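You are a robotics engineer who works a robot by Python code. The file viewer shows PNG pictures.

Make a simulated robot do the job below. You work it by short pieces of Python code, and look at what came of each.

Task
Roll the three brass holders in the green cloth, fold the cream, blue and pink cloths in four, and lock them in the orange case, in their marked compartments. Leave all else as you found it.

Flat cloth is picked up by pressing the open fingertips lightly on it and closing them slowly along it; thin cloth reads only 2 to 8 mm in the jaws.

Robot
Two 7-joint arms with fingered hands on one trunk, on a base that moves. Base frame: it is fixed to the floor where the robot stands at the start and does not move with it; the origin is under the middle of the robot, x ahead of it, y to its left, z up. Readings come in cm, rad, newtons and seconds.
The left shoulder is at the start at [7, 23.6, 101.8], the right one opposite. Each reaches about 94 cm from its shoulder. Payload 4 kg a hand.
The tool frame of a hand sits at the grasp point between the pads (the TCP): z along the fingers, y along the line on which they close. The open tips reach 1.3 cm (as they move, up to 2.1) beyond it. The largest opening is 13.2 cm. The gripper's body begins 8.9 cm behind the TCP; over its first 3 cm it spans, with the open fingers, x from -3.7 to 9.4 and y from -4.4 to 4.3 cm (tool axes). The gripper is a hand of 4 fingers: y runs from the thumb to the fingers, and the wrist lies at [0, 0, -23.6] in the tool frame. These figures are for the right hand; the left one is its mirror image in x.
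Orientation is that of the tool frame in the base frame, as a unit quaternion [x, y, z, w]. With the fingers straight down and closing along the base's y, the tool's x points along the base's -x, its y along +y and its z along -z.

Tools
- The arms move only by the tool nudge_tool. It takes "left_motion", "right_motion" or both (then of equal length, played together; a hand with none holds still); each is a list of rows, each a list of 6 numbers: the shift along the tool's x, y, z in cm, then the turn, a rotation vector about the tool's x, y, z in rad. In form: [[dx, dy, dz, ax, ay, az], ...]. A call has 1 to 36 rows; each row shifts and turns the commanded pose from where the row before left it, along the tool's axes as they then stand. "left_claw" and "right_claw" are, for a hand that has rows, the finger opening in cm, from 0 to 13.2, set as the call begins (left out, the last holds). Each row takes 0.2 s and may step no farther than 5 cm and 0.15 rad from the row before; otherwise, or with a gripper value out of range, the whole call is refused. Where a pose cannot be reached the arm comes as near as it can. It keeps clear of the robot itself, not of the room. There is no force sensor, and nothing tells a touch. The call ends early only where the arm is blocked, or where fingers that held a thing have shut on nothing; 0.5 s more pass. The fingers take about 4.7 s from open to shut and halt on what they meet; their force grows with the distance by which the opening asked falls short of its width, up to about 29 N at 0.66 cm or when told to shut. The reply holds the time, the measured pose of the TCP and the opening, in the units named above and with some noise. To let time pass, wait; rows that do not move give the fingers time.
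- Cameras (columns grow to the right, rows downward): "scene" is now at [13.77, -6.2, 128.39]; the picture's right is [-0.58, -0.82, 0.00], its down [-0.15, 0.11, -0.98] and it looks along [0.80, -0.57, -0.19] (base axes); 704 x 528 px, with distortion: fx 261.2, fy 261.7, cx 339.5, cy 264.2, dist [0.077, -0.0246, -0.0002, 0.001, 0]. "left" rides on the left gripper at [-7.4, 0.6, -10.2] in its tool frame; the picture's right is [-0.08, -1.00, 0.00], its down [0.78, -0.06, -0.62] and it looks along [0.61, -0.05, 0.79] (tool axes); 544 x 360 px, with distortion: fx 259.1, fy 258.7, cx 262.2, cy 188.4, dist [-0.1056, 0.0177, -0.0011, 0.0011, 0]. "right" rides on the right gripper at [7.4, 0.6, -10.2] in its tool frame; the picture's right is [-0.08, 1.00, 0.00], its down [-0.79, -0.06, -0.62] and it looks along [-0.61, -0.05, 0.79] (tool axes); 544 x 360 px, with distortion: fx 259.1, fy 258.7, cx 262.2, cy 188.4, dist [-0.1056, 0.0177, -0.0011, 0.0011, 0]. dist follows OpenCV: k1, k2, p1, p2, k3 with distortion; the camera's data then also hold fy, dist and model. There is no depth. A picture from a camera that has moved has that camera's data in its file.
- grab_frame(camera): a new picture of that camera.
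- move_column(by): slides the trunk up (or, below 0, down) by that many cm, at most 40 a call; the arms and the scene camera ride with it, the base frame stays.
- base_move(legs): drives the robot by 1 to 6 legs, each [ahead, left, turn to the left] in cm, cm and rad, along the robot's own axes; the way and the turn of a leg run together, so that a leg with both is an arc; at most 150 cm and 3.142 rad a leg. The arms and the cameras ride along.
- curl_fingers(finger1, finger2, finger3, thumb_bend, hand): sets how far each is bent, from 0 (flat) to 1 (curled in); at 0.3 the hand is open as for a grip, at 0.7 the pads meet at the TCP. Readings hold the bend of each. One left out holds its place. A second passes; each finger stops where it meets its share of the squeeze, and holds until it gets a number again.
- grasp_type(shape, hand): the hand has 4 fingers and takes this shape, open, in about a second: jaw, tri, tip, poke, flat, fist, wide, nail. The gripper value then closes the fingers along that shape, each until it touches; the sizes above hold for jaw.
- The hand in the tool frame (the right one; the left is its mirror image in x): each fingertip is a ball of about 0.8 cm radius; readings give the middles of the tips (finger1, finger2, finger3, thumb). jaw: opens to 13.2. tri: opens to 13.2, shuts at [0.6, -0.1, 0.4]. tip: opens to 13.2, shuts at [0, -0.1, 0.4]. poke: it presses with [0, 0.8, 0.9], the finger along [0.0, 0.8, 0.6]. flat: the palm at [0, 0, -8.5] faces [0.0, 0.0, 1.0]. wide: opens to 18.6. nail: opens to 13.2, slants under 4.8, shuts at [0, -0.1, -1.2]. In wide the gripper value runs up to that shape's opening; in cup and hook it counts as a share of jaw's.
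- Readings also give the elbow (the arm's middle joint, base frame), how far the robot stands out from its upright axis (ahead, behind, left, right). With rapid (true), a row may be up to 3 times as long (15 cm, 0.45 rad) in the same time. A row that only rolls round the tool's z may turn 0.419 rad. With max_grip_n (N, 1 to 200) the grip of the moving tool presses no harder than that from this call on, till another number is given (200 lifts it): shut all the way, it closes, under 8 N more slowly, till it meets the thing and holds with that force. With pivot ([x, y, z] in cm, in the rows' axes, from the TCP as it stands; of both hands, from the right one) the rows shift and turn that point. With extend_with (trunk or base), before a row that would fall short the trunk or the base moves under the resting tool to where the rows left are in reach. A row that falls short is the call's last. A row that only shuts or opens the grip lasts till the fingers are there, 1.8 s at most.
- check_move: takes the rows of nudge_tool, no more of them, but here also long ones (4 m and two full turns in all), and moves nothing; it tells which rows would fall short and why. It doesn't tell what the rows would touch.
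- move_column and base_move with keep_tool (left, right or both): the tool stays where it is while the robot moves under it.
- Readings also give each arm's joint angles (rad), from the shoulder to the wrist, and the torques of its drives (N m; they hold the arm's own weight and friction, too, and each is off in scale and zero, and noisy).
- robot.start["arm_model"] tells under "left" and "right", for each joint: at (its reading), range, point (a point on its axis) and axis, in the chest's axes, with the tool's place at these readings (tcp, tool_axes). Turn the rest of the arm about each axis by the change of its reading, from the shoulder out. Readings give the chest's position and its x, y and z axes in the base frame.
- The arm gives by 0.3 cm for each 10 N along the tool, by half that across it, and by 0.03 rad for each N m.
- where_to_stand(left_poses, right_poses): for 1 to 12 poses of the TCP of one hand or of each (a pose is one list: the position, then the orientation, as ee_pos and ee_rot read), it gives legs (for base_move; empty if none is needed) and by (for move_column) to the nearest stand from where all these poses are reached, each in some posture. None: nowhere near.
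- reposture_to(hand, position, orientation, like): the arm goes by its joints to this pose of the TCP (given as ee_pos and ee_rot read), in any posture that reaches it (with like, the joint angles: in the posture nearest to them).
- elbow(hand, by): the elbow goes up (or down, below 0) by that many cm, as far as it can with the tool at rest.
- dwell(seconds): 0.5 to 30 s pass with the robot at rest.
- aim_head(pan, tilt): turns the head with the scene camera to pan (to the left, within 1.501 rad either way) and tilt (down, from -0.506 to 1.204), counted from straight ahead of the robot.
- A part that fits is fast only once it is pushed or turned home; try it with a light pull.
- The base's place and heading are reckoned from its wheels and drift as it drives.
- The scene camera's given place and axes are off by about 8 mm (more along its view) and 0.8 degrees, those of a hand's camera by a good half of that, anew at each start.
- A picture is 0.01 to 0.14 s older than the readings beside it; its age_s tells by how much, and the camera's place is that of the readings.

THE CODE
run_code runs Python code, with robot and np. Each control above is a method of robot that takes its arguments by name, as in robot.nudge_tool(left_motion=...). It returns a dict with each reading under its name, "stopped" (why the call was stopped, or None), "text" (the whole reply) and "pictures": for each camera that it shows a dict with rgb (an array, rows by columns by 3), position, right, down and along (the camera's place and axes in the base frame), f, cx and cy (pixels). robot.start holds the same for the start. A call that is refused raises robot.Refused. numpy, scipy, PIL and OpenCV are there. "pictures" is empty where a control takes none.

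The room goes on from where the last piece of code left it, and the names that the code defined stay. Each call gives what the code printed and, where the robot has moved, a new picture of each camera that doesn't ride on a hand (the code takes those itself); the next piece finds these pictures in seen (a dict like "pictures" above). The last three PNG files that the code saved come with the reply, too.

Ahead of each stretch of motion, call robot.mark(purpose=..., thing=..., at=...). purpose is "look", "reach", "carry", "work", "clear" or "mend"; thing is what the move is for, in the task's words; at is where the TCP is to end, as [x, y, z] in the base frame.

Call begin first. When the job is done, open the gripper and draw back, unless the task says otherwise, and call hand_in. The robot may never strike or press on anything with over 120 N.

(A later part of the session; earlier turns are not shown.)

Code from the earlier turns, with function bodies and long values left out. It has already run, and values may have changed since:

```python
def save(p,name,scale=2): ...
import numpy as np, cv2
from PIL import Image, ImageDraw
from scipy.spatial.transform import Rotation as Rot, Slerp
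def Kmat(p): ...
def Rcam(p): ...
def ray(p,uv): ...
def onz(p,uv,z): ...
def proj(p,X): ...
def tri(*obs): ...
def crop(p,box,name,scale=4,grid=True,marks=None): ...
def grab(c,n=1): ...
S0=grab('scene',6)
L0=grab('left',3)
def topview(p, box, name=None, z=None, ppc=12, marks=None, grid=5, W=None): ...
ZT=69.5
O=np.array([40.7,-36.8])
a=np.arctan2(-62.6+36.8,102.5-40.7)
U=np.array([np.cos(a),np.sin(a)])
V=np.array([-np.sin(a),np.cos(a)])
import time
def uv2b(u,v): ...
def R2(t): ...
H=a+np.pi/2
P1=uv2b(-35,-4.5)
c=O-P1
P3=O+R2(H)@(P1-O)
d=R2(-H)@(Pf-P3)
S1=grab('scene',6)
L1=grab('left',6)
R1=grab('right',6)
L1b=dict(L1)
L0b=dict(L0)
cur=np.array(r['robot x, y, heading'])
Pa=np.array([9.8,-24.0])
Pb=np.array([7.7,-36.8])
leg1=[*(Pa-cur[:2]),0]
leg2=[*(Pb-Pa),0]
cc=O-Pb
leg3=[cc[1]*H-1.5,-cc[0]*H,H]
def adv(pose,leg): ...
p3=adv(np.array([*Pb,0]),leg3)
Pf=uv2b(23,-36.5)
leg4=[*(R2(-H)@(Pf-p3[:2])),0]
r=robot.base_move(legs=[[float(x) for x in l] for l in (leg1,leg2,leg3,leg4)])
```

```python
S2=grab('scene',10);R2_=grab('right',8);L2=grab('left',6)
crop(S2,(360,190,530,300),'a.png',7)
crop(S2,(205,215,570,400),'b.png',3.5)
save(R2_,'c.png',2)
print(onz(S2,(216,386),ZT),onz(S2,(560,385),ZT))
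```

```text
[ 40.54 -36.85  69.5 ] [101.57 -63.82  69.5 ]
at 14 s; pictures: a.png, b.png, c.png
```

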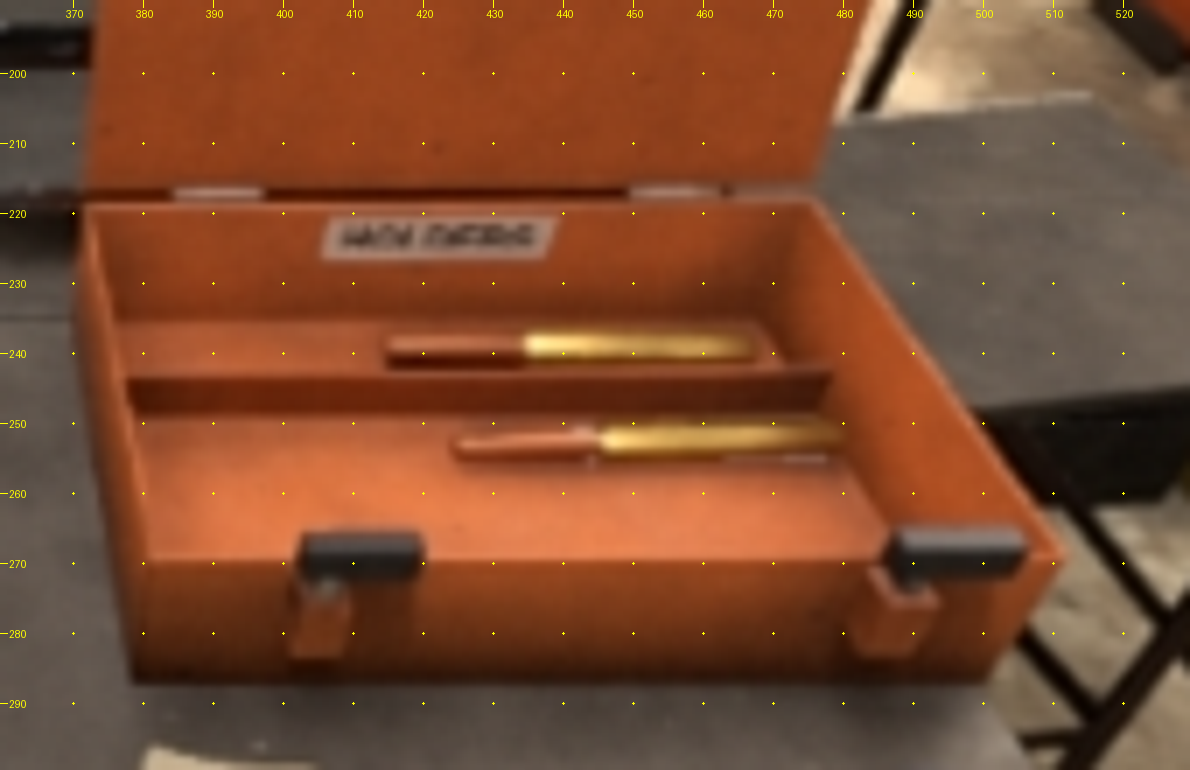

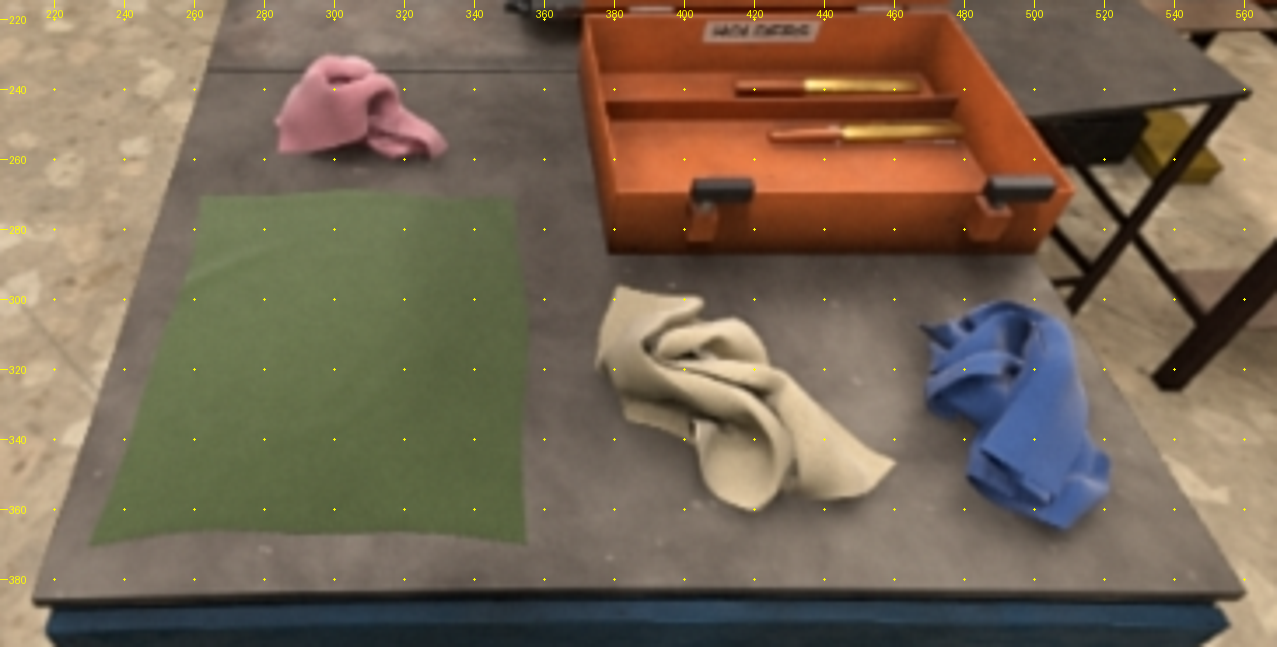

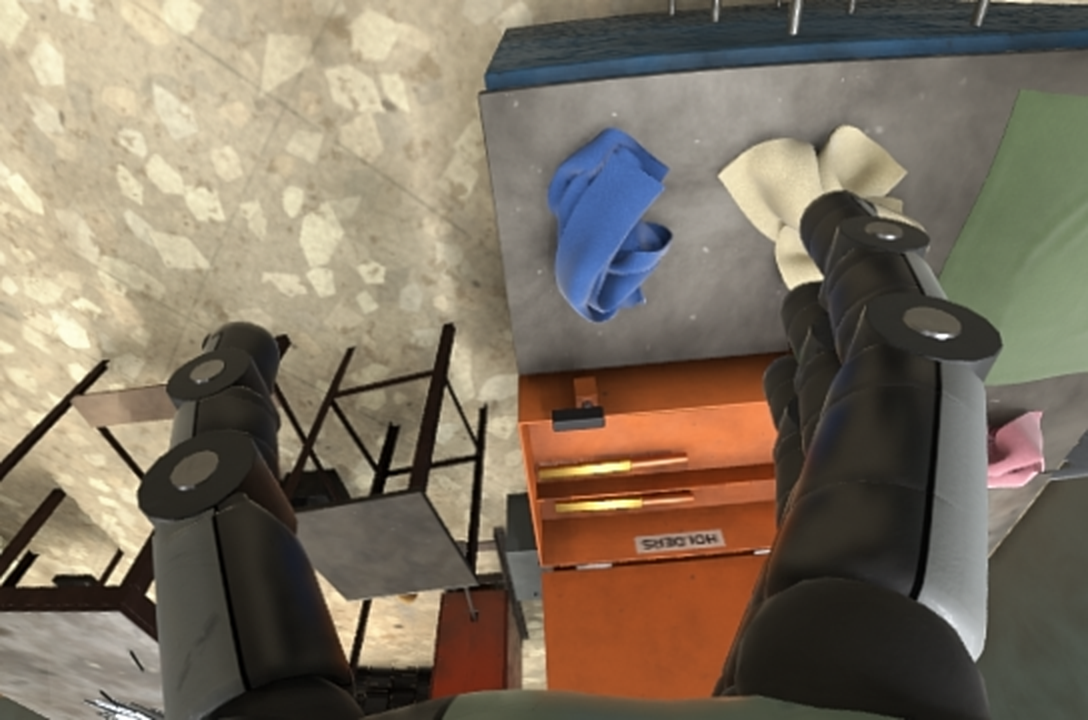

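```python
lib3=r'''
WO=np.array([40.54,-36.85,0.]); WA=np.radians(66.2)
WR=Rot.from_euler('z',WA).as_matrix()
def b2w(p): return (np.array(p,float)-WO)@WR
def w2b(p): return np.array(p,float)@WR.T+WO
def camW(p):
    q=dict(p); q['position']=b2w(p['position'])
    for k in ('right','down','along'): q[k]=np.array(p[k])@WR
    return q
def poseW(r,h): return b2w(r[h+'_ee_pos']), WR.T@Rot.from_quat(r[h+'_ee_rot']).as_matrix()
def poseB(p,R): return [float(x) for x in w2b(p)]+[float(x) for x in Rot.from_matrix(WR@R).as_quat()]
def gam(p,g=0.7):
    q=dict(p); q['rgb']=np.clip(255*(p['rgb']/255.)**g,0,255).astype(np.uint8); return q
def rot180(name):
    Image.open(name).rotate(180).save(name)
'''
open('lib3.py','w').write(lib3); exec(lib3)
def grab(c,n=6):
    ps=[robot.grab_frame(camera=c)['pictures'][c] for i in range(n)]
    p=dict(ps[-1])
    if n>1: p['rgb']=np.round(np.mean([q['rgb'].astype(float) for q in ps],0)).astype(np.uint8)
    return camW(p)
S2w,R2w,L2w,S1w,S0w,R1w=[camW(x) for x in (S2,R2_,L2,S1,S0,R1)]
crop(R2w,(245,165,405,295),'a.png',7)
crop(S1w,(305,160,425,250),'b.png',9)
topview(S2w,(-5,60,-72,6),'c.png',ppc=14)
print(poseW(r,'left'),poseW(r,'right'),b2w(r['chest position']))
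```

```text
(array([ 16.52, -27.17, 108.67]), array([[-1.  ,  0.01, -0.01],
       [ 0.01,  1.  ,  0.  ],
       [ 0.01,  0.  , -1.  ]])) (array([  2.42, -64.76,  98.32]), array([[-1.  ,  0.02, -0.  ],
       [ 0.02,  1.  ,  0.01],
       [ 0.  ,  0.01, -1.  ]])) [-36.32 -23.87 101.79]
at 14 s; pictures: a.png, b.png, c.png
```

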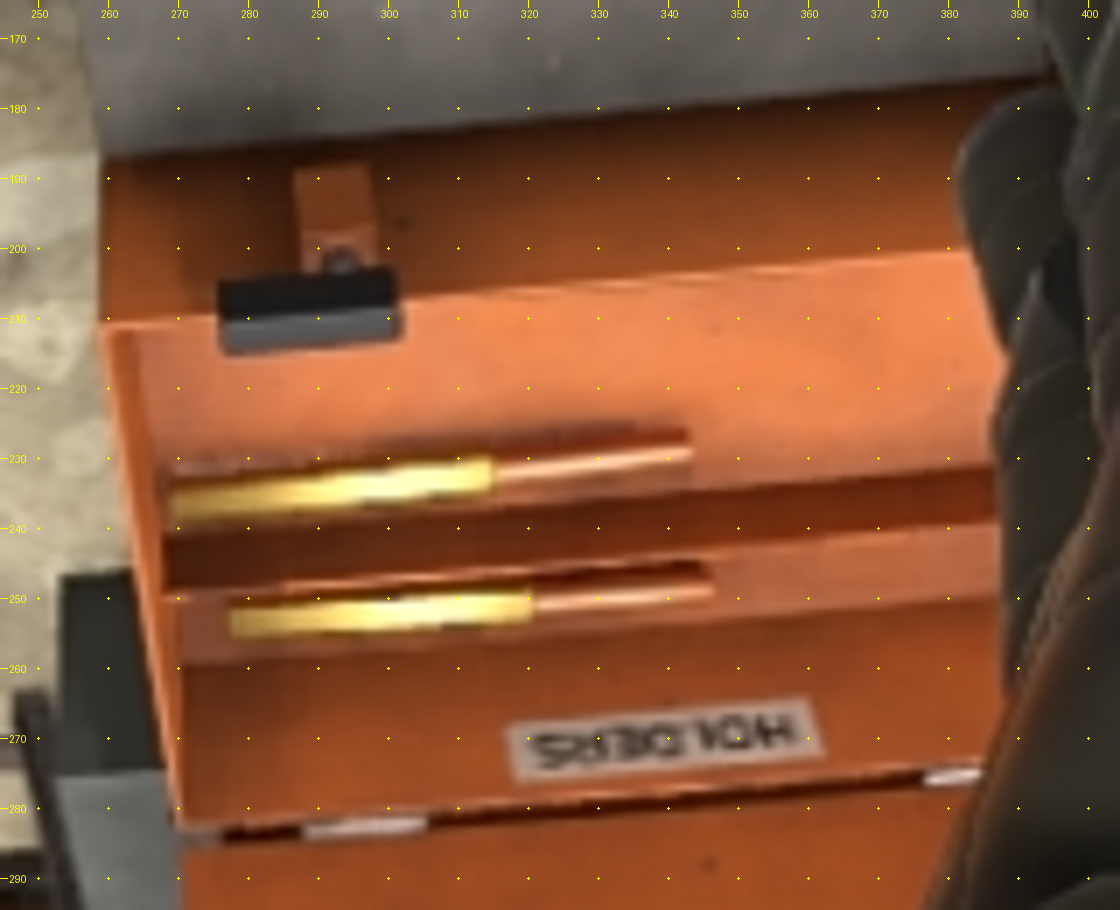

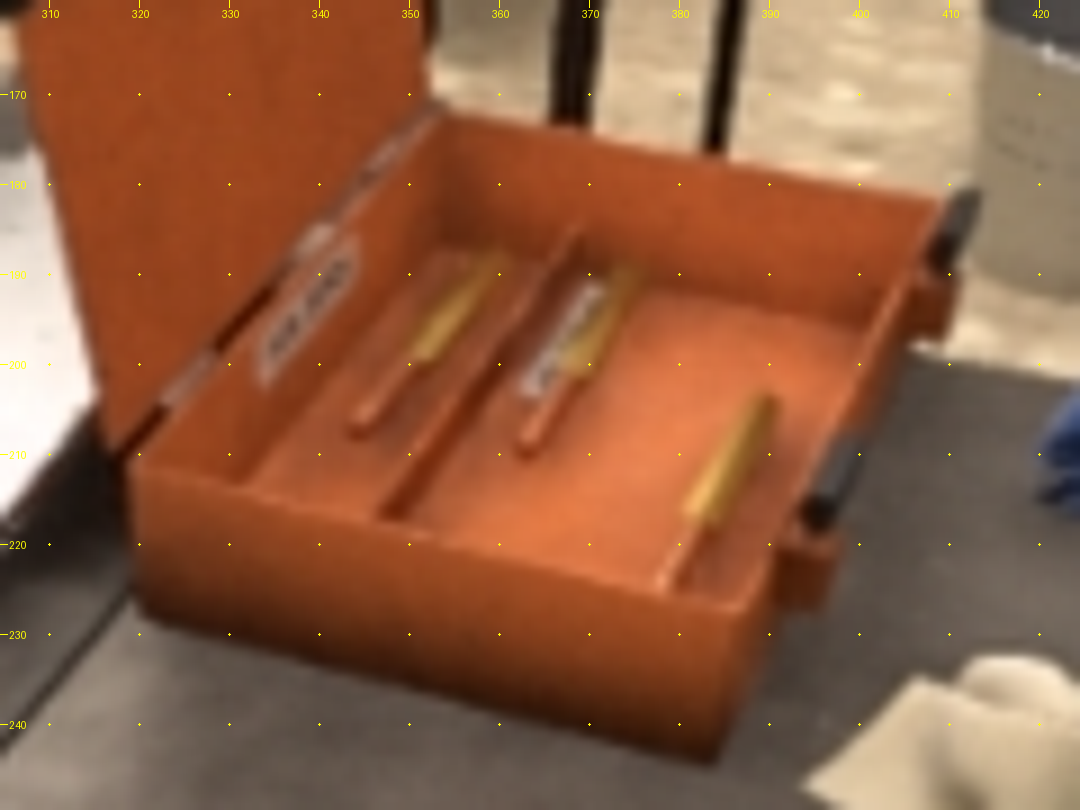

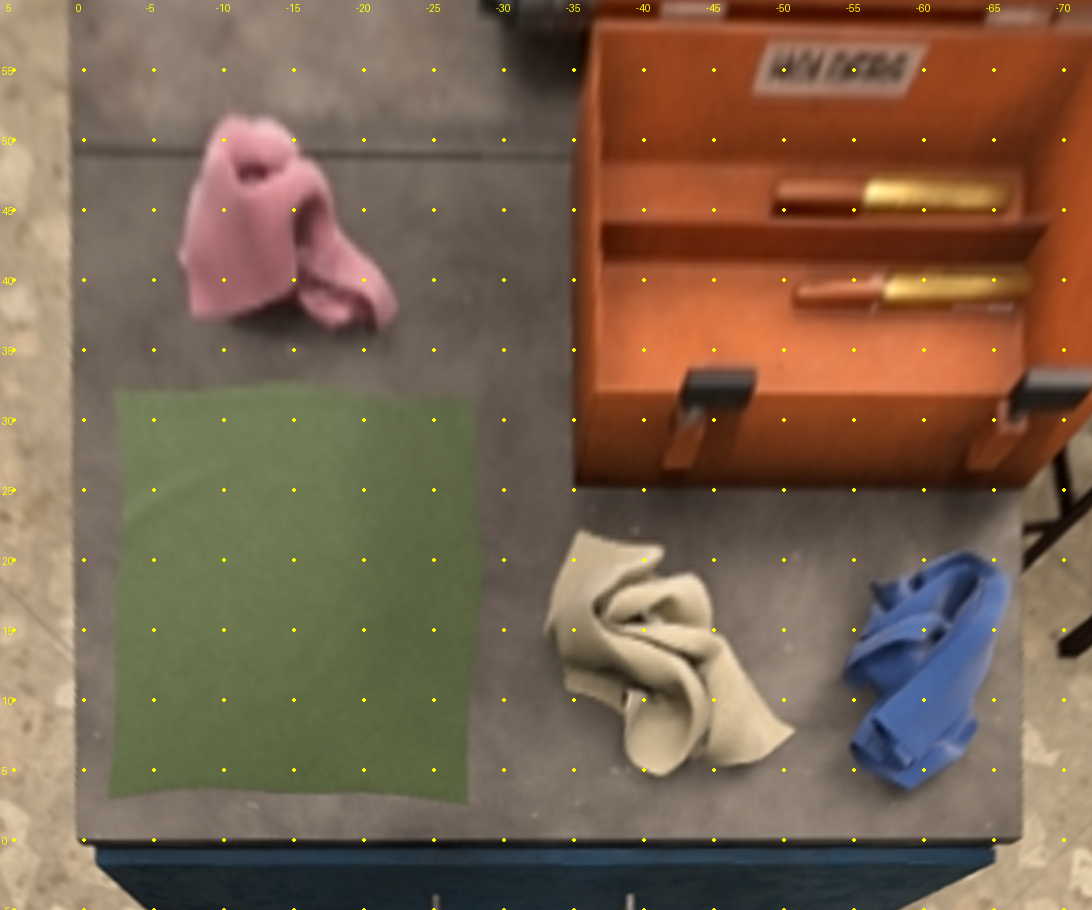

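```python
pp={'case FR bottom':((500.5,287),(259,187)),'case FR top':((511,268.5),(259,211)),'case BR top':((475.5,218.3),(270,282.5)),
'label TL':((406.5,220.5),(362.3,272.3)),'label BL':((405,226.5),(360,264.3)),'label TR':((439,220.3),(318,276.5)),
'H1 tip':((414.5,239.5),(346,248)),'H1 joint':((434.5,239),(320.5,251)),'H1 end':((467,239),(277.5,253.5)),
'H2 tip':((424,253.5),(343,228.5)),'H2 joint':((445,252.3),(314.5,232.2)),'H2 end':((480,251.5),(269,236.5)),
'div right top':((478,242.3),(268,250)),'btn R right top back':((504.5,264.6),(276.5,215.3)),'btn R left top back':((486.5,264.6),(302,213)),'btn R pivot':((490,273),(293,201.5)),
'table FR':((560,384.5),(240.3,46.5)),'green FR':((354.5,370),(510,45.5)),'cream tip':((460,346.5),(359.5,88.5))}
for k,(a_,b_) in pp.items(): print(k,*tri((S2w,a_),(R2w,b_)))
print('from side')
for k,uv in {'H1 tip':(344,207),'H1 j':(351.5,198.5),'H1 e':(360,188.5),'H2 tip':(362.5,209.3),'H2 j':(368.5,200.5),'H2 e':(374.3,189.5),'H3 tip':(378.3,224.5),'H3 j':(382.5,217),'H3 e':(389.5,204)}.items(): print(k,onz(S1w,uv,70.7))
print(onz(S1w,(384,244.3),ZT),onz(S1w,(320.5,228.3),ZT),onz(S2w,(378.3,287),ZT))
print('lid top',tri((S2w,(378,135)),(S1w,(307,144))),tri((S2w,(503,133.5)),(S1w,(346,105))))
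print('FL top',tri((S2w,(380.5,269.3)),(S1w,(387,227))),'BL top',tri((S2w,(371.5,218.7)),(S1w,(319,211))))
```

```text
case FR bottom [ 25.15 -67.33  69.32] [0.4, 0.5]
case FR top [ 25.47 -67.35  75.79] [0.6, 0.9]
case BR top [ 47.79 -67.15  75.92] [0.6, 0.8]
label TL [ 47.75 -45.95  75.3 ] [1.2, 1.6]
label BL [ 47.69 -45.86  73.1 ] [1.0, 1.5]
label TR [ 47.78 -56.14  75.3 ] [0.8, 1.2]
H1 tip [ 44.64 -48.83  70.25] [0.8, 1.1]
H1 joint [ 44.25 -54.95  70.74] [0.6, 0.8]
H1 end [ 43.97 -64.95  70.78] [0.6, 0.8]
H2 tip [ 37.86 -50.24  70.17] [0.8, 1.1]
H2 joint [ 38.08 -56.5   70.38] [0.7, 1.0]
H2 end [ 37.72 -66.44  70.91] [0.6, 0.8]
div right top [ 41.28 -66.97  71.64] [0.4, 0.5]
btn R right top back [ 24.55 -64.41  78.07] [0.5, 0.7]
btn R left top back [ 24.6  -60.24  78.01] [0.7, 1.0]
btn R pivot [ 23.73 -61.48  75.99] [0.6, 0.9]
table FR [  0.55 -67.56  68.5 ] [0.7, 0.7]
green FR [  2.8  -27.38  68.76] [0.7, 0.9]
cream tip [  7.66 -50.52  69.83] [0.1, 0.1]
from side
H1 tip [ 45.87 -49.69  70.7 ]
H1 j [ 45.67 -56.68  70.7 ]
H1 e [ 45.53 -65.68  70.7 ]
H2 tip [ 38.92 -50.98  70.7 ]
H2 j [ 39.02 -57.9   70.7 ]
H2 e [ 39.8  -67.21  70.7 ]
H3 tip [ 30.49 -43.95  70.7 ]
H3 j [ 30.57 -48.99  70.7 ]
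H3 e [ 30.81 -58.59  70.7 ]
[ 25.8 -35.8  69.5] [ 48.58 -35.37  69.5 ] [ 25.31 -35.    69.5 ]
lid top (array([ 50.77, -34.49,  98.53]), [5.9, 5.7]) (array([ 53.38, -68.08,  98.87]), [0.9, 0.7])
FL top (array([ 25.35, -34.97,  76.56]), [1.2, 1.0]) BL top (array([ 48.41, -34.95,  76.41]), [0.8, 0.8])
at 14 s; pictures: none, as the robot has not moved
```

```python
lib4=r'''
from scipy.optimize import least_squares
from scipy.interpolate import PchipInterpolator
AM=robot.start['arm_model']
def fk_chest(h,q):
    m=AM[h]; R=np.eye(3); t=np.zeros(3); pts=[]
    for i in range(7):
        ax=np.array(m['axis'][i]); ax=ax/np.linalg.norm(ax); pt=np.array(m['point'][i])
        pts.append(R@pt+t)
        Ri=Rot.from_rotvec(ax*(q[i]-m['at'][i])).as_matrix()
        t=t+R@(pt-Ri@pt); R=R@Ri
    return R@np.array(m['tcp'])+t, R@np.array(m['tool_axes']).T, np.array(pts)
def fkW(h,q,dz=0,dxy=(0,0)):
    C=WR.T@np.array(ST['chest axes']).T; c=b2w(ST['chest position'])+np.array([dxy[0],dxy[1],dz])
    p,R,pts=fk_chest(h,q); return C@p+c, C@R, pts@C.T+c
def ik(h,p,R,q0=None,dz=0,dxy=(0,0),w=0.02):
    if q0 is None: q0=np.array(ST[h+' joint angles'] if h+' joint angles' in ST else ST[h+'_joint angles'])
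    rg=np.array(AM[h]['range']); q0=np.clip(q0,rg[:,0]+.021,rg[:,1]-.021)
    def f(q):
        pp,RR,_=fkW(h,q,dz,dxy); return np.r_[pp-p,20*Rot.from_matrix(RR.T@R).as_rotvec(),w*(q-q0)]
    s=least_squares(f,q0,bounds=(rg[:,0]+.02,rg[:,1]-.02),max_nfev=60)
    return s.x,float(np.linalg.norm(s.fun[:6]))
def Rx(d): return Rot.from_euler('x',d,degrees=True).as_matrix()
def Ry(d): return Rot.from_euler('y',d,degrees=True).as_matrix()
def Rz(d): return Rot.from_euler('z',d,degrees=True).as_matrix()
RD=np.diag([-1.,1,-1])
def ori(yaw,fwd=0,side=0):
    # yaw 0: tool y along +Y; yaw 90: tool y along -X (thumb far). fwd>0: fingers point to +X; side>0: fingers point to +Y
    return Rx(side)@Ry(-fwd)@Rz(yaw)@RD
def unori(R):
    z=R[:,2]; fwd=np.degrees(np.arcsin(z[0])); side=np.degrees(np.arctan2(z[1],-z[2]))
    M=(Rx(side)@Ry(-fwd)).T@R@RD
    return np.round([np.degrees(np.arctan2(M[1,0],M[0,0])),fwd,side],1)
CMD={}
def cur(h): return poseW(ST,h)
def tips(h,r=None):
    r=r or ST; p,R=poseW(r,h); return p+np.array(r[h+'_fingertips'])@R.T
def upd(r,quiet=False):
    global ST
    ST={**ST,**{k:v for k,v in r.items() if k!='pictures'}}
    if r.get('stopped'): print('STOPPED:',r['stopped'])
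    last=r['text'].strip().split('\n')
    ex=[l for l in last if not l.split(':')[0] in ST]
    if ex and not r.get('stopped'): print('NOTE',ex)
def show(hs=('left','right')):
    for h in hs:
        p,R=cur(h); print(h,p,unori(R),'w',ST[h+'_grip_width'],'q',ST[h+'_joint angles'],'tau',ST[h+'_joint torques'])
        print('   tips',tips(h).round(2).tolist(),'bend',ST[h+'_bend'])
    print('t',ST['time_s'],'chest z',ST['chest position'][2])
def dense(start,wps,smooth=True):
    P=[start[0]]+[np.array(w[0],float) for w in wps]; Rs=[start[1]]
    for w in wps: Rs.append(w[1] if w[1] is not None else Rs[-1])
    return np.array(P),Rs
def plan(paths,v=3.0,w=0.12,n=None,smooth=True,ease=True):
    """paths: {hand:(start,[(p,R[,v]),...])}, equal number of waypoints; gives {hand:[(p,R)...]}"""
    D={h:dense(*paths[h]) for h in paths}; m=len(next(iter(D.values()))[0])-1
    dur=[]
    for i in range(m):
        d=1e-3
        for h,(P,Rs) in D.items():
            wp=paths[h][1][i]; vi=wp[2] if len(wp)>2 else v
            d=max(d,np.linalg.norm(P[i+1]-P[i])/vi,Rot.from_matrix(Rs[i].T@Rs[i+1]).magnitude()/w)
        dur.append(d)
    T=np.r_[0,np.cumsum(dur)]
    N=n or max(1,int(np.ceil(T[-1]+(1.0 if ease and T[-1]>2 else 0))))
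    while True:
        s=np.arange(1,N+1)/N
        if ease and N>3:
            e=min(0.3,1.5/N); g=np.linspace(0,1,1001); vel=np.minimum(1,np.minimum(g,1-g)/e*0.75+0.25); c=np.r_[0,np.cumsum((vel[1:]+vel[:-1])/2)]; s=np.interp(s,g,c/c[-1])
        ts=np.minimum(s*T[-1],T[-1]); out={}; ok=True
        for h,(P,Rs) in D.items():
            ps=PchipInterpolator(T,P)(ts) if (smooth and m>1) else np.stack([np.interp(ts,T,P[:,k]) for k in range(3)],1)
            RR=Slerp(T,Rot.from_matrix(np.array(Rs)))(ts).as_matrix()
            out[h]=list(zip(ps,RR))
            rows=np.array(torows(paths[h][0],out[h]))
            if np.linalg.norm(rows[:,:3],axis=1).max()>4.9 or np.linalg.norm(rows[:,3:],axis=1).max()>0.147: ok=False
        if ok: return out
        N+=1
def torows(start,poses):
    p,R=start; rows=[]
    for q,Q in poses:
        rows.append([float(x) for x in np.r_[R.T@(q-p),Rot.from_matrix(R.T@Q).as_rotvec()]]); p,R=q,Q
    return rows
def startpose(h,meas):
    return cur(h) if (meas or h not in CMD) else CMD[h]
def go(left=None,right=None,lc=None,rc=None,v=3.0,w=0.12,n=None,meas=False,smooth=True,ease=True,hold=0,check=False,**kw):
    paths={h:(startpose(h,meas),x) for h,x in (('left',left),('right',right)) if x is not None}
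    pl=plan(paths,v,w,n,smooth,ease)
    for h in pl: pl[h]=pl[h]+[pl[h][-1]]*hold
    return play(pl,{h:paths[h][0] for h in paths},lc,rc,check,**kw)
def play(pl,starts,lc=None,rc=None,check=False,**kw):
    rows={h:torows(starts[h],pl[h]) for h in pl}; N=len(next(iter(rows.values())))
    if check:
        if N>36:
            k=int(np.ceil(N/36)); idx=list(range(N-1,-1,-k))[::-1]; rows={h:torows(starts[h],[pl[h][i] for i in idx]) for h in pl}
        r=robot.check_move(**{h+'_motion':rows[h] for h in rows}); print(N,'rows:',r['text'][:700]); return r
    nch=int(np.ceil(N/36)); sz=int(np.ceil(N/nch))
    for i in range(0,N,sz):
        args={h+'_motion':rows[h][i:i+sz] for h in rows}
        if i==0:
            if lc is not None: args['left_claw']=float(lc)
            if rc is not None: args['right_claw']=float(rc)
        r=robot.nudge_tool(**args,**kw); upd(r)
        short=r['stopped'] or 'short' in r['text']
        if short:
            CMD.clear(); print(r['text'].strip().split('\n')[-1]); return r
        for h in pl: CMD[h]=pl[h][min(i+sz,N)-1]
    return r
def mark(purpose,thing,at): robot.mark(purpose=purpose,thing=thing,at=[float(x) for x in w2b(at)])
'''
open('lib4.py','w').write(lib4); exec(lib4)
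ST={k:v for k,v in r.items() if k!='pictures'}
for h in ('left','right'):
    p,R,pts=fkW(h,ST[h+'_joint angles']); print(p,unori(R),cur(h)[0],unori(cur(h)[1]),pts[1])
for name,p in {'H1':(44.3,-57.7,70.6),'H2':(37.9,-59.2,70.6),'H3':(29.5,-50.5,70.6),'cloth':(13,-16,70.6)}.items():
    for t in (0,8,15,22):
        print(name,t,*ik('right',np.array(p),ori(90,t)), ik('right',np.array(p),ori(90,t),dz=-8)[1])
for t in (0,8,15,22):
    go(right=[((30,-58,90),ori(90,t)),((44.3,-57.7,70.6),None)],check=True)
```

```text
[ 16.3  -26.97 108.84] [-0.8 -0.3  0.1] [ 16.52 -27.17 108.67] [-0.8 -0.5  0.2] [-29.31  -0.22 101.81]
[  2.21 -64.61  98.47] [-1.1 -0.   0.5] [  2.42 -64.76  98.32] [-1.  -0.2  0.5] [-29.86 -47.32 101.83]
H1 0 [-1.13  2.55  0.62  1.23 -0.59  0.4  -0.76] 11.259424842182906 9.961119877581842
H1 8 [-1.13  2.55  0.6   1.26 -0.54  0.33 -0.75] 9.38496510645155 7.853552460694787
H1 15 [-1.13  2.55  0.59  1.28 -0.49  0.26 -0.73] 7.846334961782372 6.063695168839423
H1 22 [-1.13  2.55  0.56  1.31 -0.43  0.19 -0.72] 6.436270784839373 4.343075071423572
H2 0 [-1.13  2.55  0.63  1.24 -0.72  0.45 -0.81] 7.190197928912642 6.17249041645773
H2 8 [-1.13  2.55  0.62  1.27 -0.68  0.38 -0.79] 5.1840331097210415 3.9696266832261857
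H2 15 [-1.13  2.55  0.6   1.3  -0.63  0.31 -0.76] 3.5142375899715246 2.0829608657934076
H2 22 [-1.13  2.55  0.59  1.33 -0.57  0.22 -0.73] 1.9589740977283807 0.2509098215687296
H3 0 [-1.13  2.55  0.79  1.47 -0.91  0.36 -0.68] 4.24235981808033 3.219694230950871
H3 8 [-1.13  2.55  0.8   1.51 -0.88  0.26 -0.65] 2.42455588260809 1.239814319526702
H3 15 [-1.13  2.55  0.79  1.56 -0.85  0.15 -0.61] 0.9687606330194921 0.00017104094411331808
H3 22 [-1.11  2.55  0.75  1.64 -0.78  0.02 -0.56] 6.345101444117617e-05 6.534945702697699e-05
cloth 0 [-1.13  2.55  1.03  2.13 -0.65  0.08 -0.05] 14.719141905408996 12.972031506476506
cloth 8 [-1.13  2.55  1.03  2.17 -0.64 -0.03 -0.08] 14.327917919386046 12.549165005775256
cloth 15 [-1.13  2.55  1.02  2.2  -0.63 -0.13 -0.12] 14.127724713525234 12.311690877657307
cloth 22 [-1.13  2.55  1.01  2.24 -0.61 -0.24 -0.15] 14.061997463474405 12.201961322409979
23 rows: right hand would fall short: row 10, 11, 12, 13, 14, 15, 17, 19, 21, 22, 23 (row 10: joint 2, 5 at its end (1 is at the shoulder); short by 2.3 cm and 0.122 rad; no clear posture reaches the last pose from here; it does with the base 10.0 cm ahead and 0.0 to the left; it does with the tool turned by [0.471, -0.209, 0.0] rad about the base axes; with extend_with the robot looks for a place from which the rows are in reach)
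right fingertips at the last pose, as now bent (base frame): [[110.3, -27.3, 70.2], [108.2, -26.4, 70.2], [106.1, -25.5, 70.2], [114.2, -12.8, 70.3]]
23 rows: right hand would fall short: row 14, 15, 16, 17, 18, 19, 20, 21, 22, 23 (row 14: joint 2, 5 at its end (1 is at the shoulder); short by 2.2 cm and 0.122 rad; no clear posture reaches the last pose from here; it does with the base 10.0 cm ahead and 0.0 to the left; it does with the tool turned by [0.471, -0.209, 0.0] rad about the base axes; with extend_with the robot looks for a place from which the rows are in reach)
right fingertips at the last pose, as now bent (base frame): [[110.3, -27.2, 69.2], [108.2, -26.3, 69.2], [106.1, -25.3, 69.2], [114.2, -12.8, 71.4]]
23 rows: right hand would fall short: row 17, 18, 19, 20, 21, 22, 23 (row 17: joint 1, 2 at its end (1 is at the shoulder); short by 0.8 cm and 0.0 rad; another posture of the arm reaches the last pose; with extend_with the robot looks for a place from which the rows are in reach)
right fingertips at the last pose, as now bent (base frame): [[110.4, -27.0, 68.4], [108.3, -26.0, 68.3], [106.2, -25.1, 68.3], [114.1, -12.9, 72.3]]
23 rows: right hand would fall short: row 20, 21, 22, 23 (row 20: joint 1, 2 at its end (1 is at the shoulder); short by 3.4 cm and 0.0 rad; another posture of the arm reaches the last pose; with extend_with the robot looks for a place from which the rows are in reach)
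right fingertips at the last pose, as now bent (base frame): [[110.6, -26.7, 67.5], [108.5, -25.7, 67.5], [106.3, -24.8, 67.5], [114.0, -13.1, 73.2]]
at 14 s; pictures: scene
```

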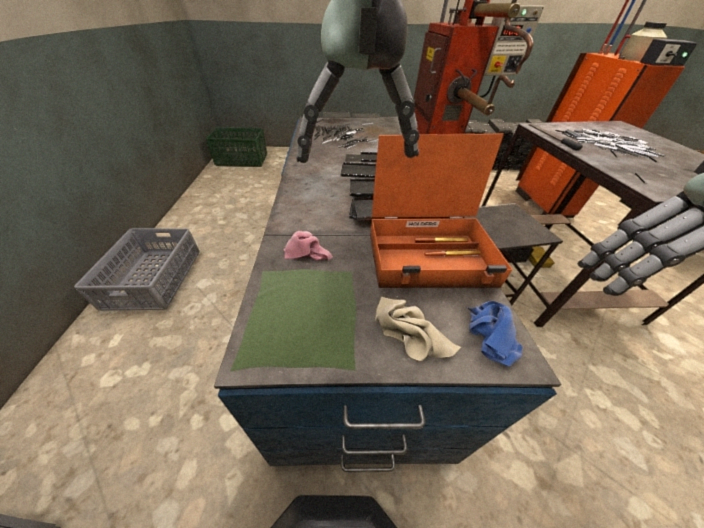

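```python
rng=np.random.default_rng(0)
def margin(h,q):
    rg=np.array(AM[h]['range']); return float(np.min(np.minimum(q-rg[:,0],rg[:,1]-q)))
def ikm(h,p,R,q0,dz=0,dxy=(0,0),wm=0.3):
    rg=np.array(AM[h]['range']); mid=rg.mean(1); half=(rg[:,1]-rg[:,0])/2
    q0=np.clip(q0,rg[:,0]+.021,rg[:,1]-.021)
    def f(q):
        pp,RR,_=fkW(h,q,dz,dxy); m=np.minimum(q-rg[:,0],rg[:,1]-q)
        return np.r_[pp-p,20*Rot.from_matrix(RR.T@R).as_rotvec(),wm*np.exp(-m/0.3)]
    s=least_squares(f,q0,bounds=(rg[:,0]+.02,rg[:,1]-.02),max_nfev=40)
    return s.x,float(np.linalg.norm(s.fun[:6]))
def allik(h,p,R,n=10,**kw):
    rg=np.array(AM[h]['range']); sols=[]
    for i in range(n):
        q,e=ikm(h,np.array(p,float),R,rng.uniform(rg[:,0],rg[:,1]),**kw)
        if e<0.15 and not any(np.abs(q-s).max()<0.3 for s in sols): sols.append(q)
    return sorted(sols,key=lambda q:-margin(h,q))
t0=time.time()
for dz in (0,-8):
  for name,p,R in [('H1',(44.3,-57.7,70.6),ori(90,15)),('H1',(44.3,-57.7,70.6),ori(90,22)),('H2',(37.9,-59.2,70.6),ori(90,8)),('cloth',(13,-16,70.6),ori(90,0)),('hem',(3,-22,70.6),ori(90,0))]:
    for q in allik('right',p,R,dz=dz): print(dz,name,unori(R),q,round(margin('right',q),2),'elbow',fkW('right',q,dz)[2][3])
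print(time.time()-t0)
```

```text
0 H1 [90. 15.  0.] [ 1.27  0.21 -0.03  0.35 -0.62 -1.33 -2.71] 0.29 elbow [  3.45 -54.94  94.9 ]
0 H1 [90. 22.  0.] [ 1.24  0.31 -0.28  0.48 -1.02 -1.07 -2.23] 0.44 elbow [  2.51 -57.46  93.78]
0 H1 [90. 22.  0.] [ 1.08  0.01  0.19  0.74  0.65 -1.39  2.34] 0.41 elbow [  2.2  -48.59  88.19]
0 H1 [90. 22.  0.] [ 1.6   0.31 -1.94  0.44 -1.05  0.26 -1.32] 0.41 elbow [  4.04 -55.44 101.76]
0 H1 [90. 22.  0.] [ 1.64 -0.    2.13  0.49  1.01  0.3   0.89] 0.4 elbow [  4.86 -50.37 102.57]
0 H2 [90.  8.  0.] [ 1.23  0.05  0.05  0.47  1.14 -1.55  1.92] 0.32 elbow [  3.84 -49.66  93.19]
0 H2 [90.  8.  0.] [1.69 0.08 2.33 0.49 1.13 0.64 0.83] 0.24 elbow [  4.52 -52.7  103.86]
0 cloth [90.  0.  0.] [ 1.94 -0.12 -2.06  1.49 -1.06  0.41  0.04] 0.28 elbow [  2.59 -40.87 112.8 ]
0 hem [90.  0.  0.] [ 2.03  0.06 -2.04  2.   -0.99  0.25  0.32] 0.46 elbow [  1.98 -46.96 116.01]
-8 H1 [90. 15.  0.] [ 1.32  0.06  0.05  0.49  0.6  -1.55  2.45] 0.45 elbow [  4.46 -50.13  88.37]
-8 H1 [90. 22.  0.] [ 1.19  0.04  0.07  0.75  0.78 -1.54  2.27] 0.44 elbow [  3.47 -49.32  83.78]
-8 H1 [90. 22.  0.] [ 1.79  0.32 -2.16  0.55 -1.06  0.43 -1.18] 0.41 elbow [  3.45 -55.99  99.35]
-8 H1 [90. 22.  0.] [1.78 0.   2.18 0.53 1.08 0.41 0.87] 0.38 elbow [  4.42 -50.38  99.37]
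-8 H1 [90. 22.  0.] [ 1.44  0.31 -0.38  0.35 -1.19 -1.05 -2.08] 0.27 elbow [  3.53 -57.23  92.37]
-8 H2 [90.  8.  0.] [ 1.35  0.23  0.29  0.42 -1.24 -1.77 -2.24] 0.23 elbow [  3.48 -56.45  89.33]
-8 H2 [90.  8.  0.] [ 1.34  0.1  -0.18  0.45  1.22 -1.79  1.89] 0.21 elbow [  4.5  -50.65  88.98]
-8 H2 [90.  8.  0.] [1.84 0.09 2.42 0.53 1.18 0.79 0.83] 0.15 elbow [  3.85 -53.01 100.62]
-8 H2 [90.  8.  0.] [ 1.83  0.24 -2.44  0.49 -1.21  0.78 -1.23] 0.13 elbow [  3.75 -54.03 100.18]
-8 cloth [90.  0.  0.] [ 2.14 -0.11 -2.06  1.52 -1.03  0.59  0.07] 0.29 elbow [ -0.15 -41.08 110.95]
-8 hem [90.  0.  0.] [ 2.24  0.09 -2.    2.02 -0.96  0.45  0.34] 0.49 elbow [ -1.74 -48.06 114.4 ]
4.453273296356201
at 14 s; pictures: none, as the robot has not moved
```

```python
qr=np.array([1.9,0.1,-2.06,1.2,-1.06,0.41,-0.5])
for name,p,R in [('pre',(14,-56,93),ori(90,0)),('pre',(20,-54,90),ori(90,0)),('H3',(29.5,-50.5,70.6),ori(90,-8)),('H3',(29.5,-50.5,70.6),ori(90,0)),('H3up',(29.5,-50.5,82),ori(90,-5)),('H2',(37.9,-59.2,70.6),ori(90,4)),('H2',(37.9,-59.2,70.6),ori(90,8)),('H1',(44.3,-57.7,70.6),ori(90,15)),('H1',(44.3,-57.7,70.6),ori(90,18))]:
  for dz,dx in ((0,0),(-8,0),(-8,2)):
    q,e=ikm('right',np.array(p,float),R,qr,dz=dz,dxy=(dx,0)); print(name,unori(R),dz,dx,q,round(e,2),round(margin('right',q),2))
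for q in allik('left',(3,-8,70.6),ori(90,0)): print('left hem',q,margin('left',q))
go(left=[((2,2,84),ori(90,0)),((3,-8,70.6),None)],check=True)
```

```text
pre [90.  0.  0.] 0 0 [ 2.6   0.67 -2.43  1.74 -1.36  0.71 -0.78] 0.01 0.11
pre [90.  0.  0.] -8 0 [ 2.72  0.52 -2.53  1.58 -1.44  0.92 -0.95] 0.02 0.03
pre [90.  0.  0.] -8 2 [ 2.77  0.56 -2.52  1.66 -1.44  0.9  -0.91] 0.02 0.03
pre [90.  0.  0.] 0 0 [ 2.41  0.55 -2.4   1.53 -1.31  0.7  -0.81] 0.01 0.16
pre [90.  0.  0.] -8 0 [ 2.54  0.42 -2.5   1.38 -1.39  0.9  -0.96] 0.02 0.07
pre [90.  0.  0.] -8 2 [ 2.59  0.47 -2.49  1.49 -1.38  0.88 -0.9 ] 0.01 0.08
H3 [90. -8.  0.] 0 0 [ 1.79  0.19 -2.41  0.75 -1.28  0.79 -1.05] 0.02 0.15
H3 [90. -8.  0.] -8 0 [ 1.93  0.15 -2.53  0.76 -1.35  0.96 -1.1 ] 0.05 0.04
H3 [90. -8.  0.] -8 2 [ 1.99  0.25 -2.44  0.97 -1.32  0.84 -1.  ] 0.02 0.13
H3 [90.  0.  0.] 0 0 [ 1.85  0.38 -2.24  1.09 -1.18  0.49 -0.87] 0.0 0.29
H3 [90.  0.  0.] -8 0 [ 2.02  0.35 -2.32  1.1  -1.23  0.63 -0.88] 0.01 0.23
H3 [90.  0.  0.] -8 2 [ 2.05  0.42 -2.3   1.24 -1.22  0.58 -0.82] 0.0 0.25
H3up [90. -5.  0.] 0 0 [ 2.03  0.2  -2.47  0.88 -1.34  0.89 -1.05] 0.03 0.09
H3up [90. -5.  0.] -8 0 [ 2.14  0.15 -2.55  0.82 -1.45  1.01 -1.17] 0.8 0.02
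H3up [90. -5.  0.] -8 2 [ 2.18  0.17 -2.55  0.91 -1.44  1.01 -1.13] 0.07 0.02
H2 [90.  4.  0.] 0 0 [ 1.67  0.19 -2.55  0.39 -1.07  0.88 -1.15] 0.52 0.02
H2 [90.  4.  0.] -8 0 [ 1.81  0.19 -2.55  0.43 -1.2   0.9  -1.23] 0.9 0.02
H2 [90.  4.  0.] -8 2 [ 1.84  0.23 -2.5   0.52 -1.25  0.86 -1.24] 0.06 0.06
H2 [90.  8.  0.] 0 0 [ 1.69  0.27 -2.32  0.49 -1.14  0.64 -1.21] 0.02 0.25
H2 [90.  8.  0.] -8 0 [ 1.83  0.24 -2.44  0.49 -1.21  0.78 -1.23] 0.04 0.13
H2 [90.  8.  0.] -8 2 [ 1.9   0.38 -2.29  0.75 -1.22  0.59 -1.16] 0.01 0.24
H1 [90. 15.  0.] 0 0 [ 1.62  0.15 -2.55  0.3  -0.83  0.8  -0.98] 0.6 0.02
H1 [90. 15.  0.] -8 0 [ 1.75  0.16 -2.55  0.34 -0.95  0.85 -1.05] 0.78 0.02
H1 [90. 15.  0.] -8 2 [ 1.79  0.2  -2.44  0.42 -1.06  0.76 -1.13] 0.05 0.12
H1 [90. 18.  0.] 0 0 [ 1.63  0.19 -2.44  0.35 -0.86  0.69 -1.03] 0.05 0.12
H1 [90. 18.  0.] -8 0 [ 1.76  0.18 -2.5   0.38 -0.95  0.78 -1.06] 0.06 0.07
H1 [90. 18.  0.] -8 2 [ 1.81  0.31 -2.2   0.57 -1.11  0.49 -1.18] 0.01 0.36
left hem [-1.06  2.55  0.96  2.29 -1.07  0.12  0.03] 0.020000000000336637
21 rows: every row is in reach
left fingertips at the last pose, as now bent (base frame): [[43.9, -43.2, 70.1], [46.0, -44.1, 70.1], [48.1, -45.0, 70.1], [52.0, -30.4, 70.3]]
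at 14 s; pictures: scene
```

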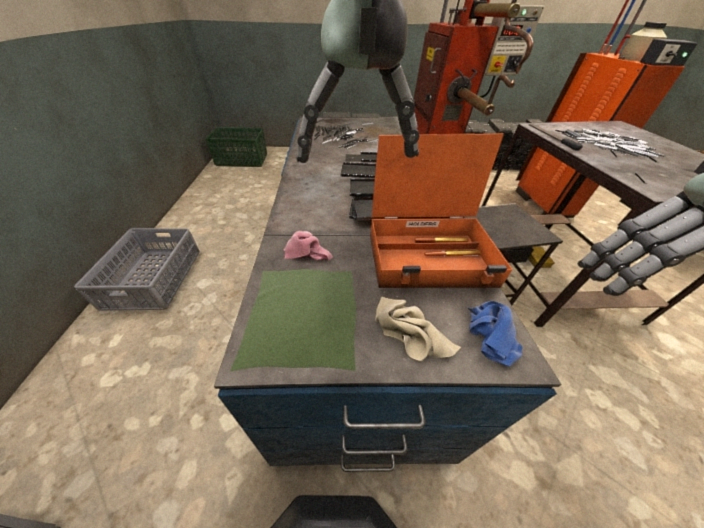

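```python
for name,p,R in [('pre',(20,-54,90),ori(90,0)),('H3',(29.5,-50.5,70.6),ori(90,-8)),('H3up',(29.5,-50.5,82),ori(90,-5)),('H2',(37.9,-59.2,70.6),ori(90,8)),('H2up',(35,-57.2,81),ori(90,8)),('H1',(44.3,-57.7,70.6),ori(90,20))]:
  for dz,dx in ((4,0),(8,0),(8,2)):
    q,e=ikm('right',np.array(p,float),R,qr,dz=dz,dxy=(dx,0)); print(name,unori(R),dz,dx,q,round(e,2),round(margin('right',q),2))
mark('reach','hem of the green cloth',(5,4,86))
go(left=[((9,-8,98),ori(55,0)),((5,4,86),ori(90,0))],lc=3.5,v=3.5,w=0.14,meas=True)
show(['left'])
pB=poseB(np.array([17,-53,90.]),ori(90,0))
q,e=ikm('right',np.array([17,-53,90.]),ori(90,0),qr); print(q)
mark('reach','brass holder',(17,-53,90))
try:
    r=robot.reposture_to(hand='right',position=pB[:3],orientation=pB[3:],like=[float(x) for x in q]); upd(r); CMD.pop('right',None)
except robot.Refused as e: print(e)
show()
L=grab('left');Rr=grab('right')
save(gam(L),'a.png');save(gam(Rr),'b.png')
```

```text
pre [90.  0.  0.] 4 0 [ 2.34  0.6  -2.36  1.58 -1.28  0.61 -0.76] 0.0 0.19
pre [90.  0.  0.] 8 0 [ 2.25  0.64 -2.32  1.61 -1.25  0.52 -0.73] 0.0 0.22
pre [90.  0.  0.] 8 2 [ 2.28  0.68 -2.32  1.7  -1.25  0.5  -0.69] 0.0 0.22
H3 [90. -8.  0.] 4 0 [ 1.7   0.18 -2.38  0.7  -1.26  0.74 -1.06] 0.02 0.19
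H3 [90. -8.  0.] 8 0 [ 1.61  0.16 -2.37  0.61 -1.23  0.72 -1.07] 0.02 0.2
H3 [90. -8.  0.] 8 2 [ 1.66  0.27 -2.29  0.85 -1.21  0.59 -0.98] 0.01 0.26
H3up [90. -5.  0.] 4 0 [ 1.96  0.24 -2.41  0.91 -1.3   0.79 -1.  ] 0.01 0.16
H3up [90. -5.  0.] 8 0 [ 1.89  0.26 -2.36  0.92 -1.26  0.71 -0.97] 0.01 0.2
H3up [90. -5.  0.] 8 2 [ 1.93  0.34 -2.33  1.09 -1.24  0.64 -0.89] 0.01 0.23
H2 [90.  8.  0.] 4 0 [ 1.61  0.26 -2.32  0.45 -1.07  0.63 -1.19] 0.02 0.24
H2 [90.  8.  0.] 8 0 [ 1.54  0.23 -2.38  0.39 -0.97  0.67 -1.13] 0.03 0.18
H2 [90.  8.  0.] 8 2 [ 1.58  0.38 -2.14  0.63 -1.07  0.4  -1.19] 0.0 0.39
H2up [90.  8.  0.] 4 0 [ 1.9   0.42 -2.25  0.89 -1.19  0.51 -1.07] 0.0 0.27
H2up [90.  8.  0.] 8 0 [ 1.83  0.43 -2.21  0.89 -1.16  0.44 -1.06] 0.0 0.31
H2up [90.  8.  0.] 8 2 [ 1.87  0.51 -2.19  1.05 -1.15  0.38 -1.  ] 0.0 0.32
H1 [90. 20.  0.] 4 0 [ 1.57  0.23 -2.29  0.38 -0.85  0.53 -1.09] 0.02 0.27
H1 [90. 20.  0.] 8 0 [ 1.49  0.19 -2.41  0.32 -0.72  0.6  -0.98] 0.05 0.16
H1 [90. 20.  0.] 8 2 [ 1.51  0.34 -2.04  0.54 -0.91  0.27 -1.2 ] 0.0 0.5
left [ 4.96  4.12 86.02] [89.8  0.2 -0.1] w 3.49 q [2.653, 0.873, -2.384, 2.238, -1.264, 0.543, -0.384] tau [12.88, -6.16, 6.96, -4.06, 0.02, 0.11, 0.02]
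   tips [[2.38, 6.39, 85.43], [2.34, 4.11, 85.63], [2.33, 1.87, 85.45], [7.77, 4.16, 85.64]] bend [0.59, 0.59, 0.59, 0.59]
t 18.0 chest z 101.83
[ 2.47  0.61 -2.38  1.68 -1.3   0.67 -0.72]
left [ 4.98  4.11 86.02] [89.8  0.2 -0.1] w 3.49 q [2.655, 0.873, -2.382, 2.239, -1.264, 0.545, -0.382] tau [12.63, -7.13, 7.71, -4.38, 0.06, 0.05, 0.0]
   tips [[2.41, 6.38, 85.43], [2.37, 4.1, 85.63], [2.36, 1.86, 85.45], [7.8, 4.15, 85.64]] bend [0.59, 0.59, 0.59, 0.59]
right [ 16.97 -52.97  89.97] [90.  -0.2 -0.2] w 13.18 q [2.468, 0.618, -2.36, 1.689, -1.316, 0.665, -0.712] tau [17.72, -4.88, 7.02, -3.88, 0.01, -0.08, -0.12]
   tips [[9.59, -55.25, 89.45], [9.59, -52.96, 89.5], [9.6, -50.63, 89.52], [24.53, -53.01, 89.46]] bend [0.3, 0.3, 0.3, 0.3]
t 24.3 chest z 101.83
at 24 s; pictures: scene, a.png, b.png
```

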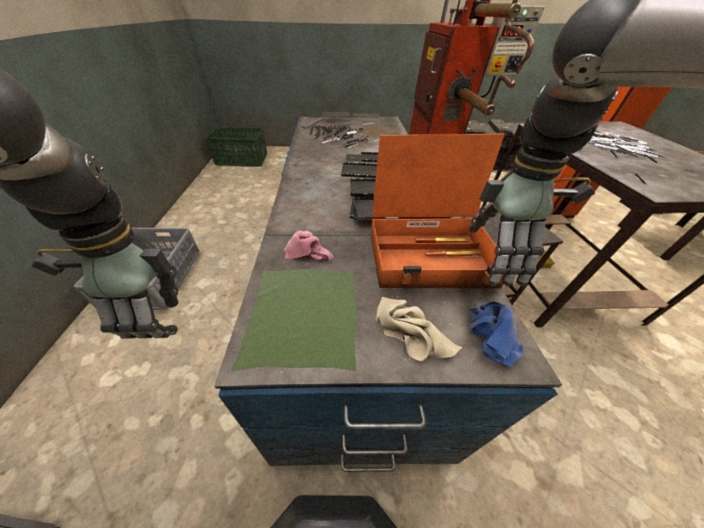

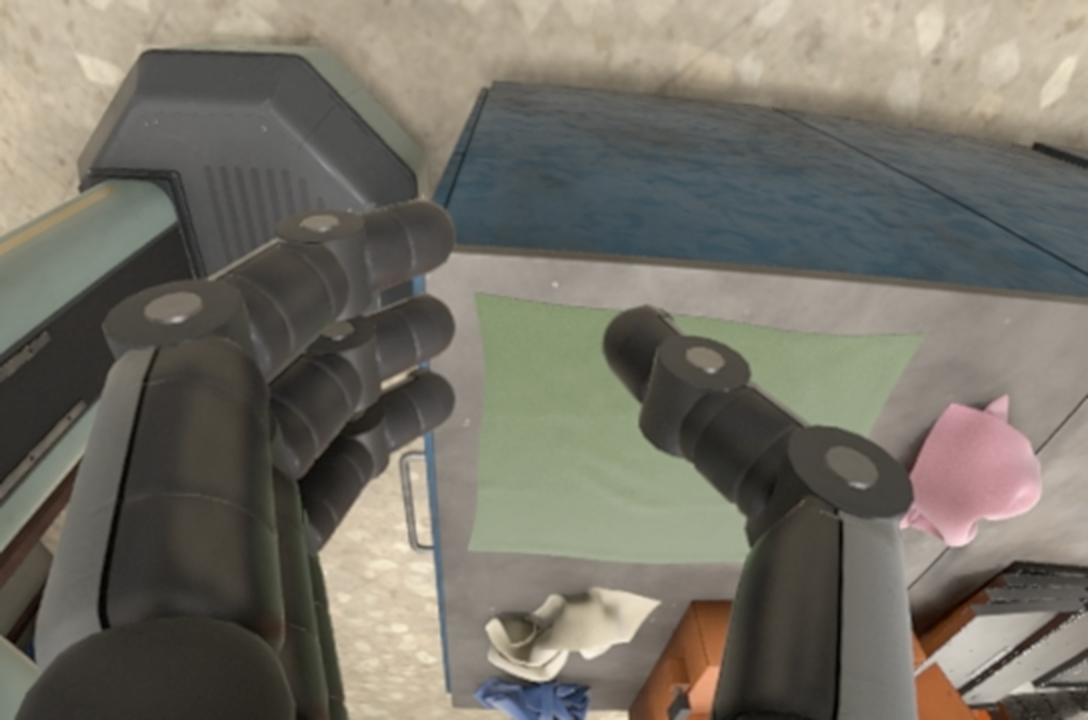

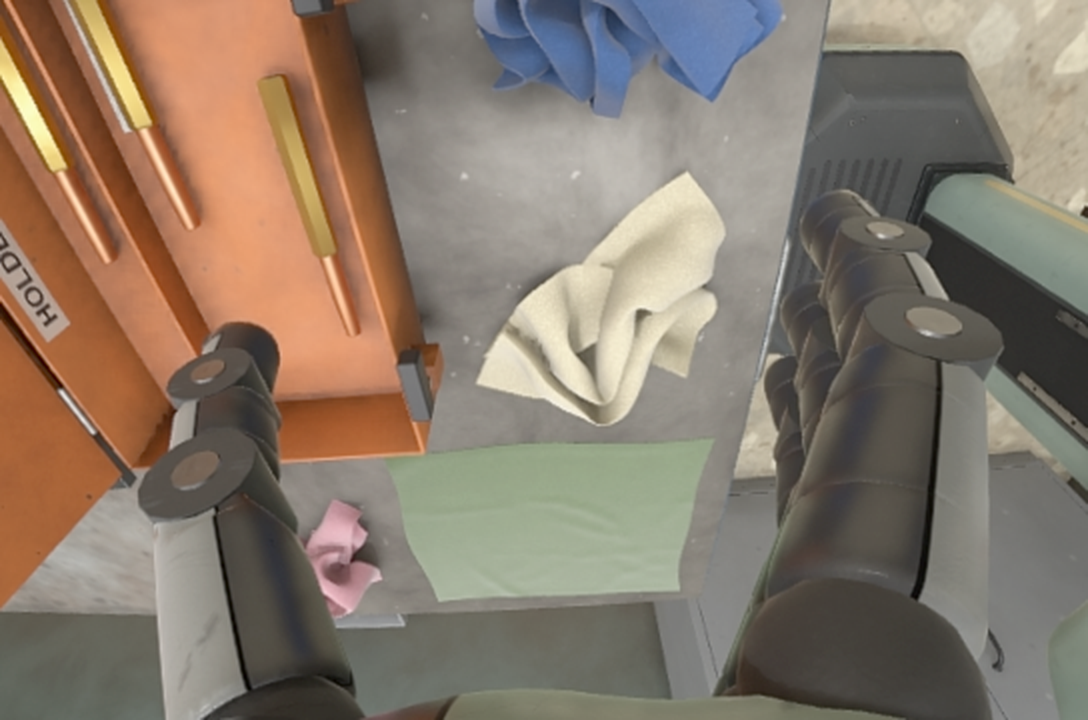

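```python
def in_tool(p,uv,h,x,r=None):
    o,d=ray(p,uv); P,R=poseW(r or ST,h); o=R.T@(o-P); d=R.T@d
    return o+d*(x-o[0])/d[0]
print('left 3.5: finger DIP',in_tool(L,(160,111),'left',-3.3),'PIP',in_tool(L,(86.5,154),'left',-3.35),'thumb DIP',in_tool(L,(351.5,180),'left',-1.0),'PIP',in_tool(L,(426,233),'left',-1.1))
print('right open: finger DIP',in_tool(Rr,(441,115),'right',3.3),'PIP',in_tool(Rr,(467,160),'right',3.35),'thumb DIP',in_tool(Rr,(104,185),'right',1.0),'PIP',in_tool(Rr,(98,235),'right',1.1))
print(ST['left_fingertips'])
crop(L,(0,60,480,360),'a.png',2.6,marks=proj(L,tips('left')))
S3=grab('scene'); crop(S3,(20,180,220,360),'b.png',5,marks=proj(S3,tips('left')))
crop(Rr,(0,0,240,240),'c.png',4.5)
```

```text
left 3.5: finger DIP [-3.3   4.3  -0.37] PIP [-3.35  5.36 -3.89] thumb DIP [-1.   -3.9  -0.98] PIP [-1.1  -5.84 -4.11]
right open: finger DIP [ 3.3   7.32 -0.78] PIP [ 3.35  6.23 -4.1 ] thumb DIP [ 1.   -7.41 -0.84] PIP [ 1.1  -5.93 -4.14]
[[-2.26, 2.59, 0.58], [0.02, 2.62, 0.38], [2.26, 2.62, 0.56], [-0.05, -2.81, 0.39]]
at 24 s; pictures: a.png, b.png, c.png
```

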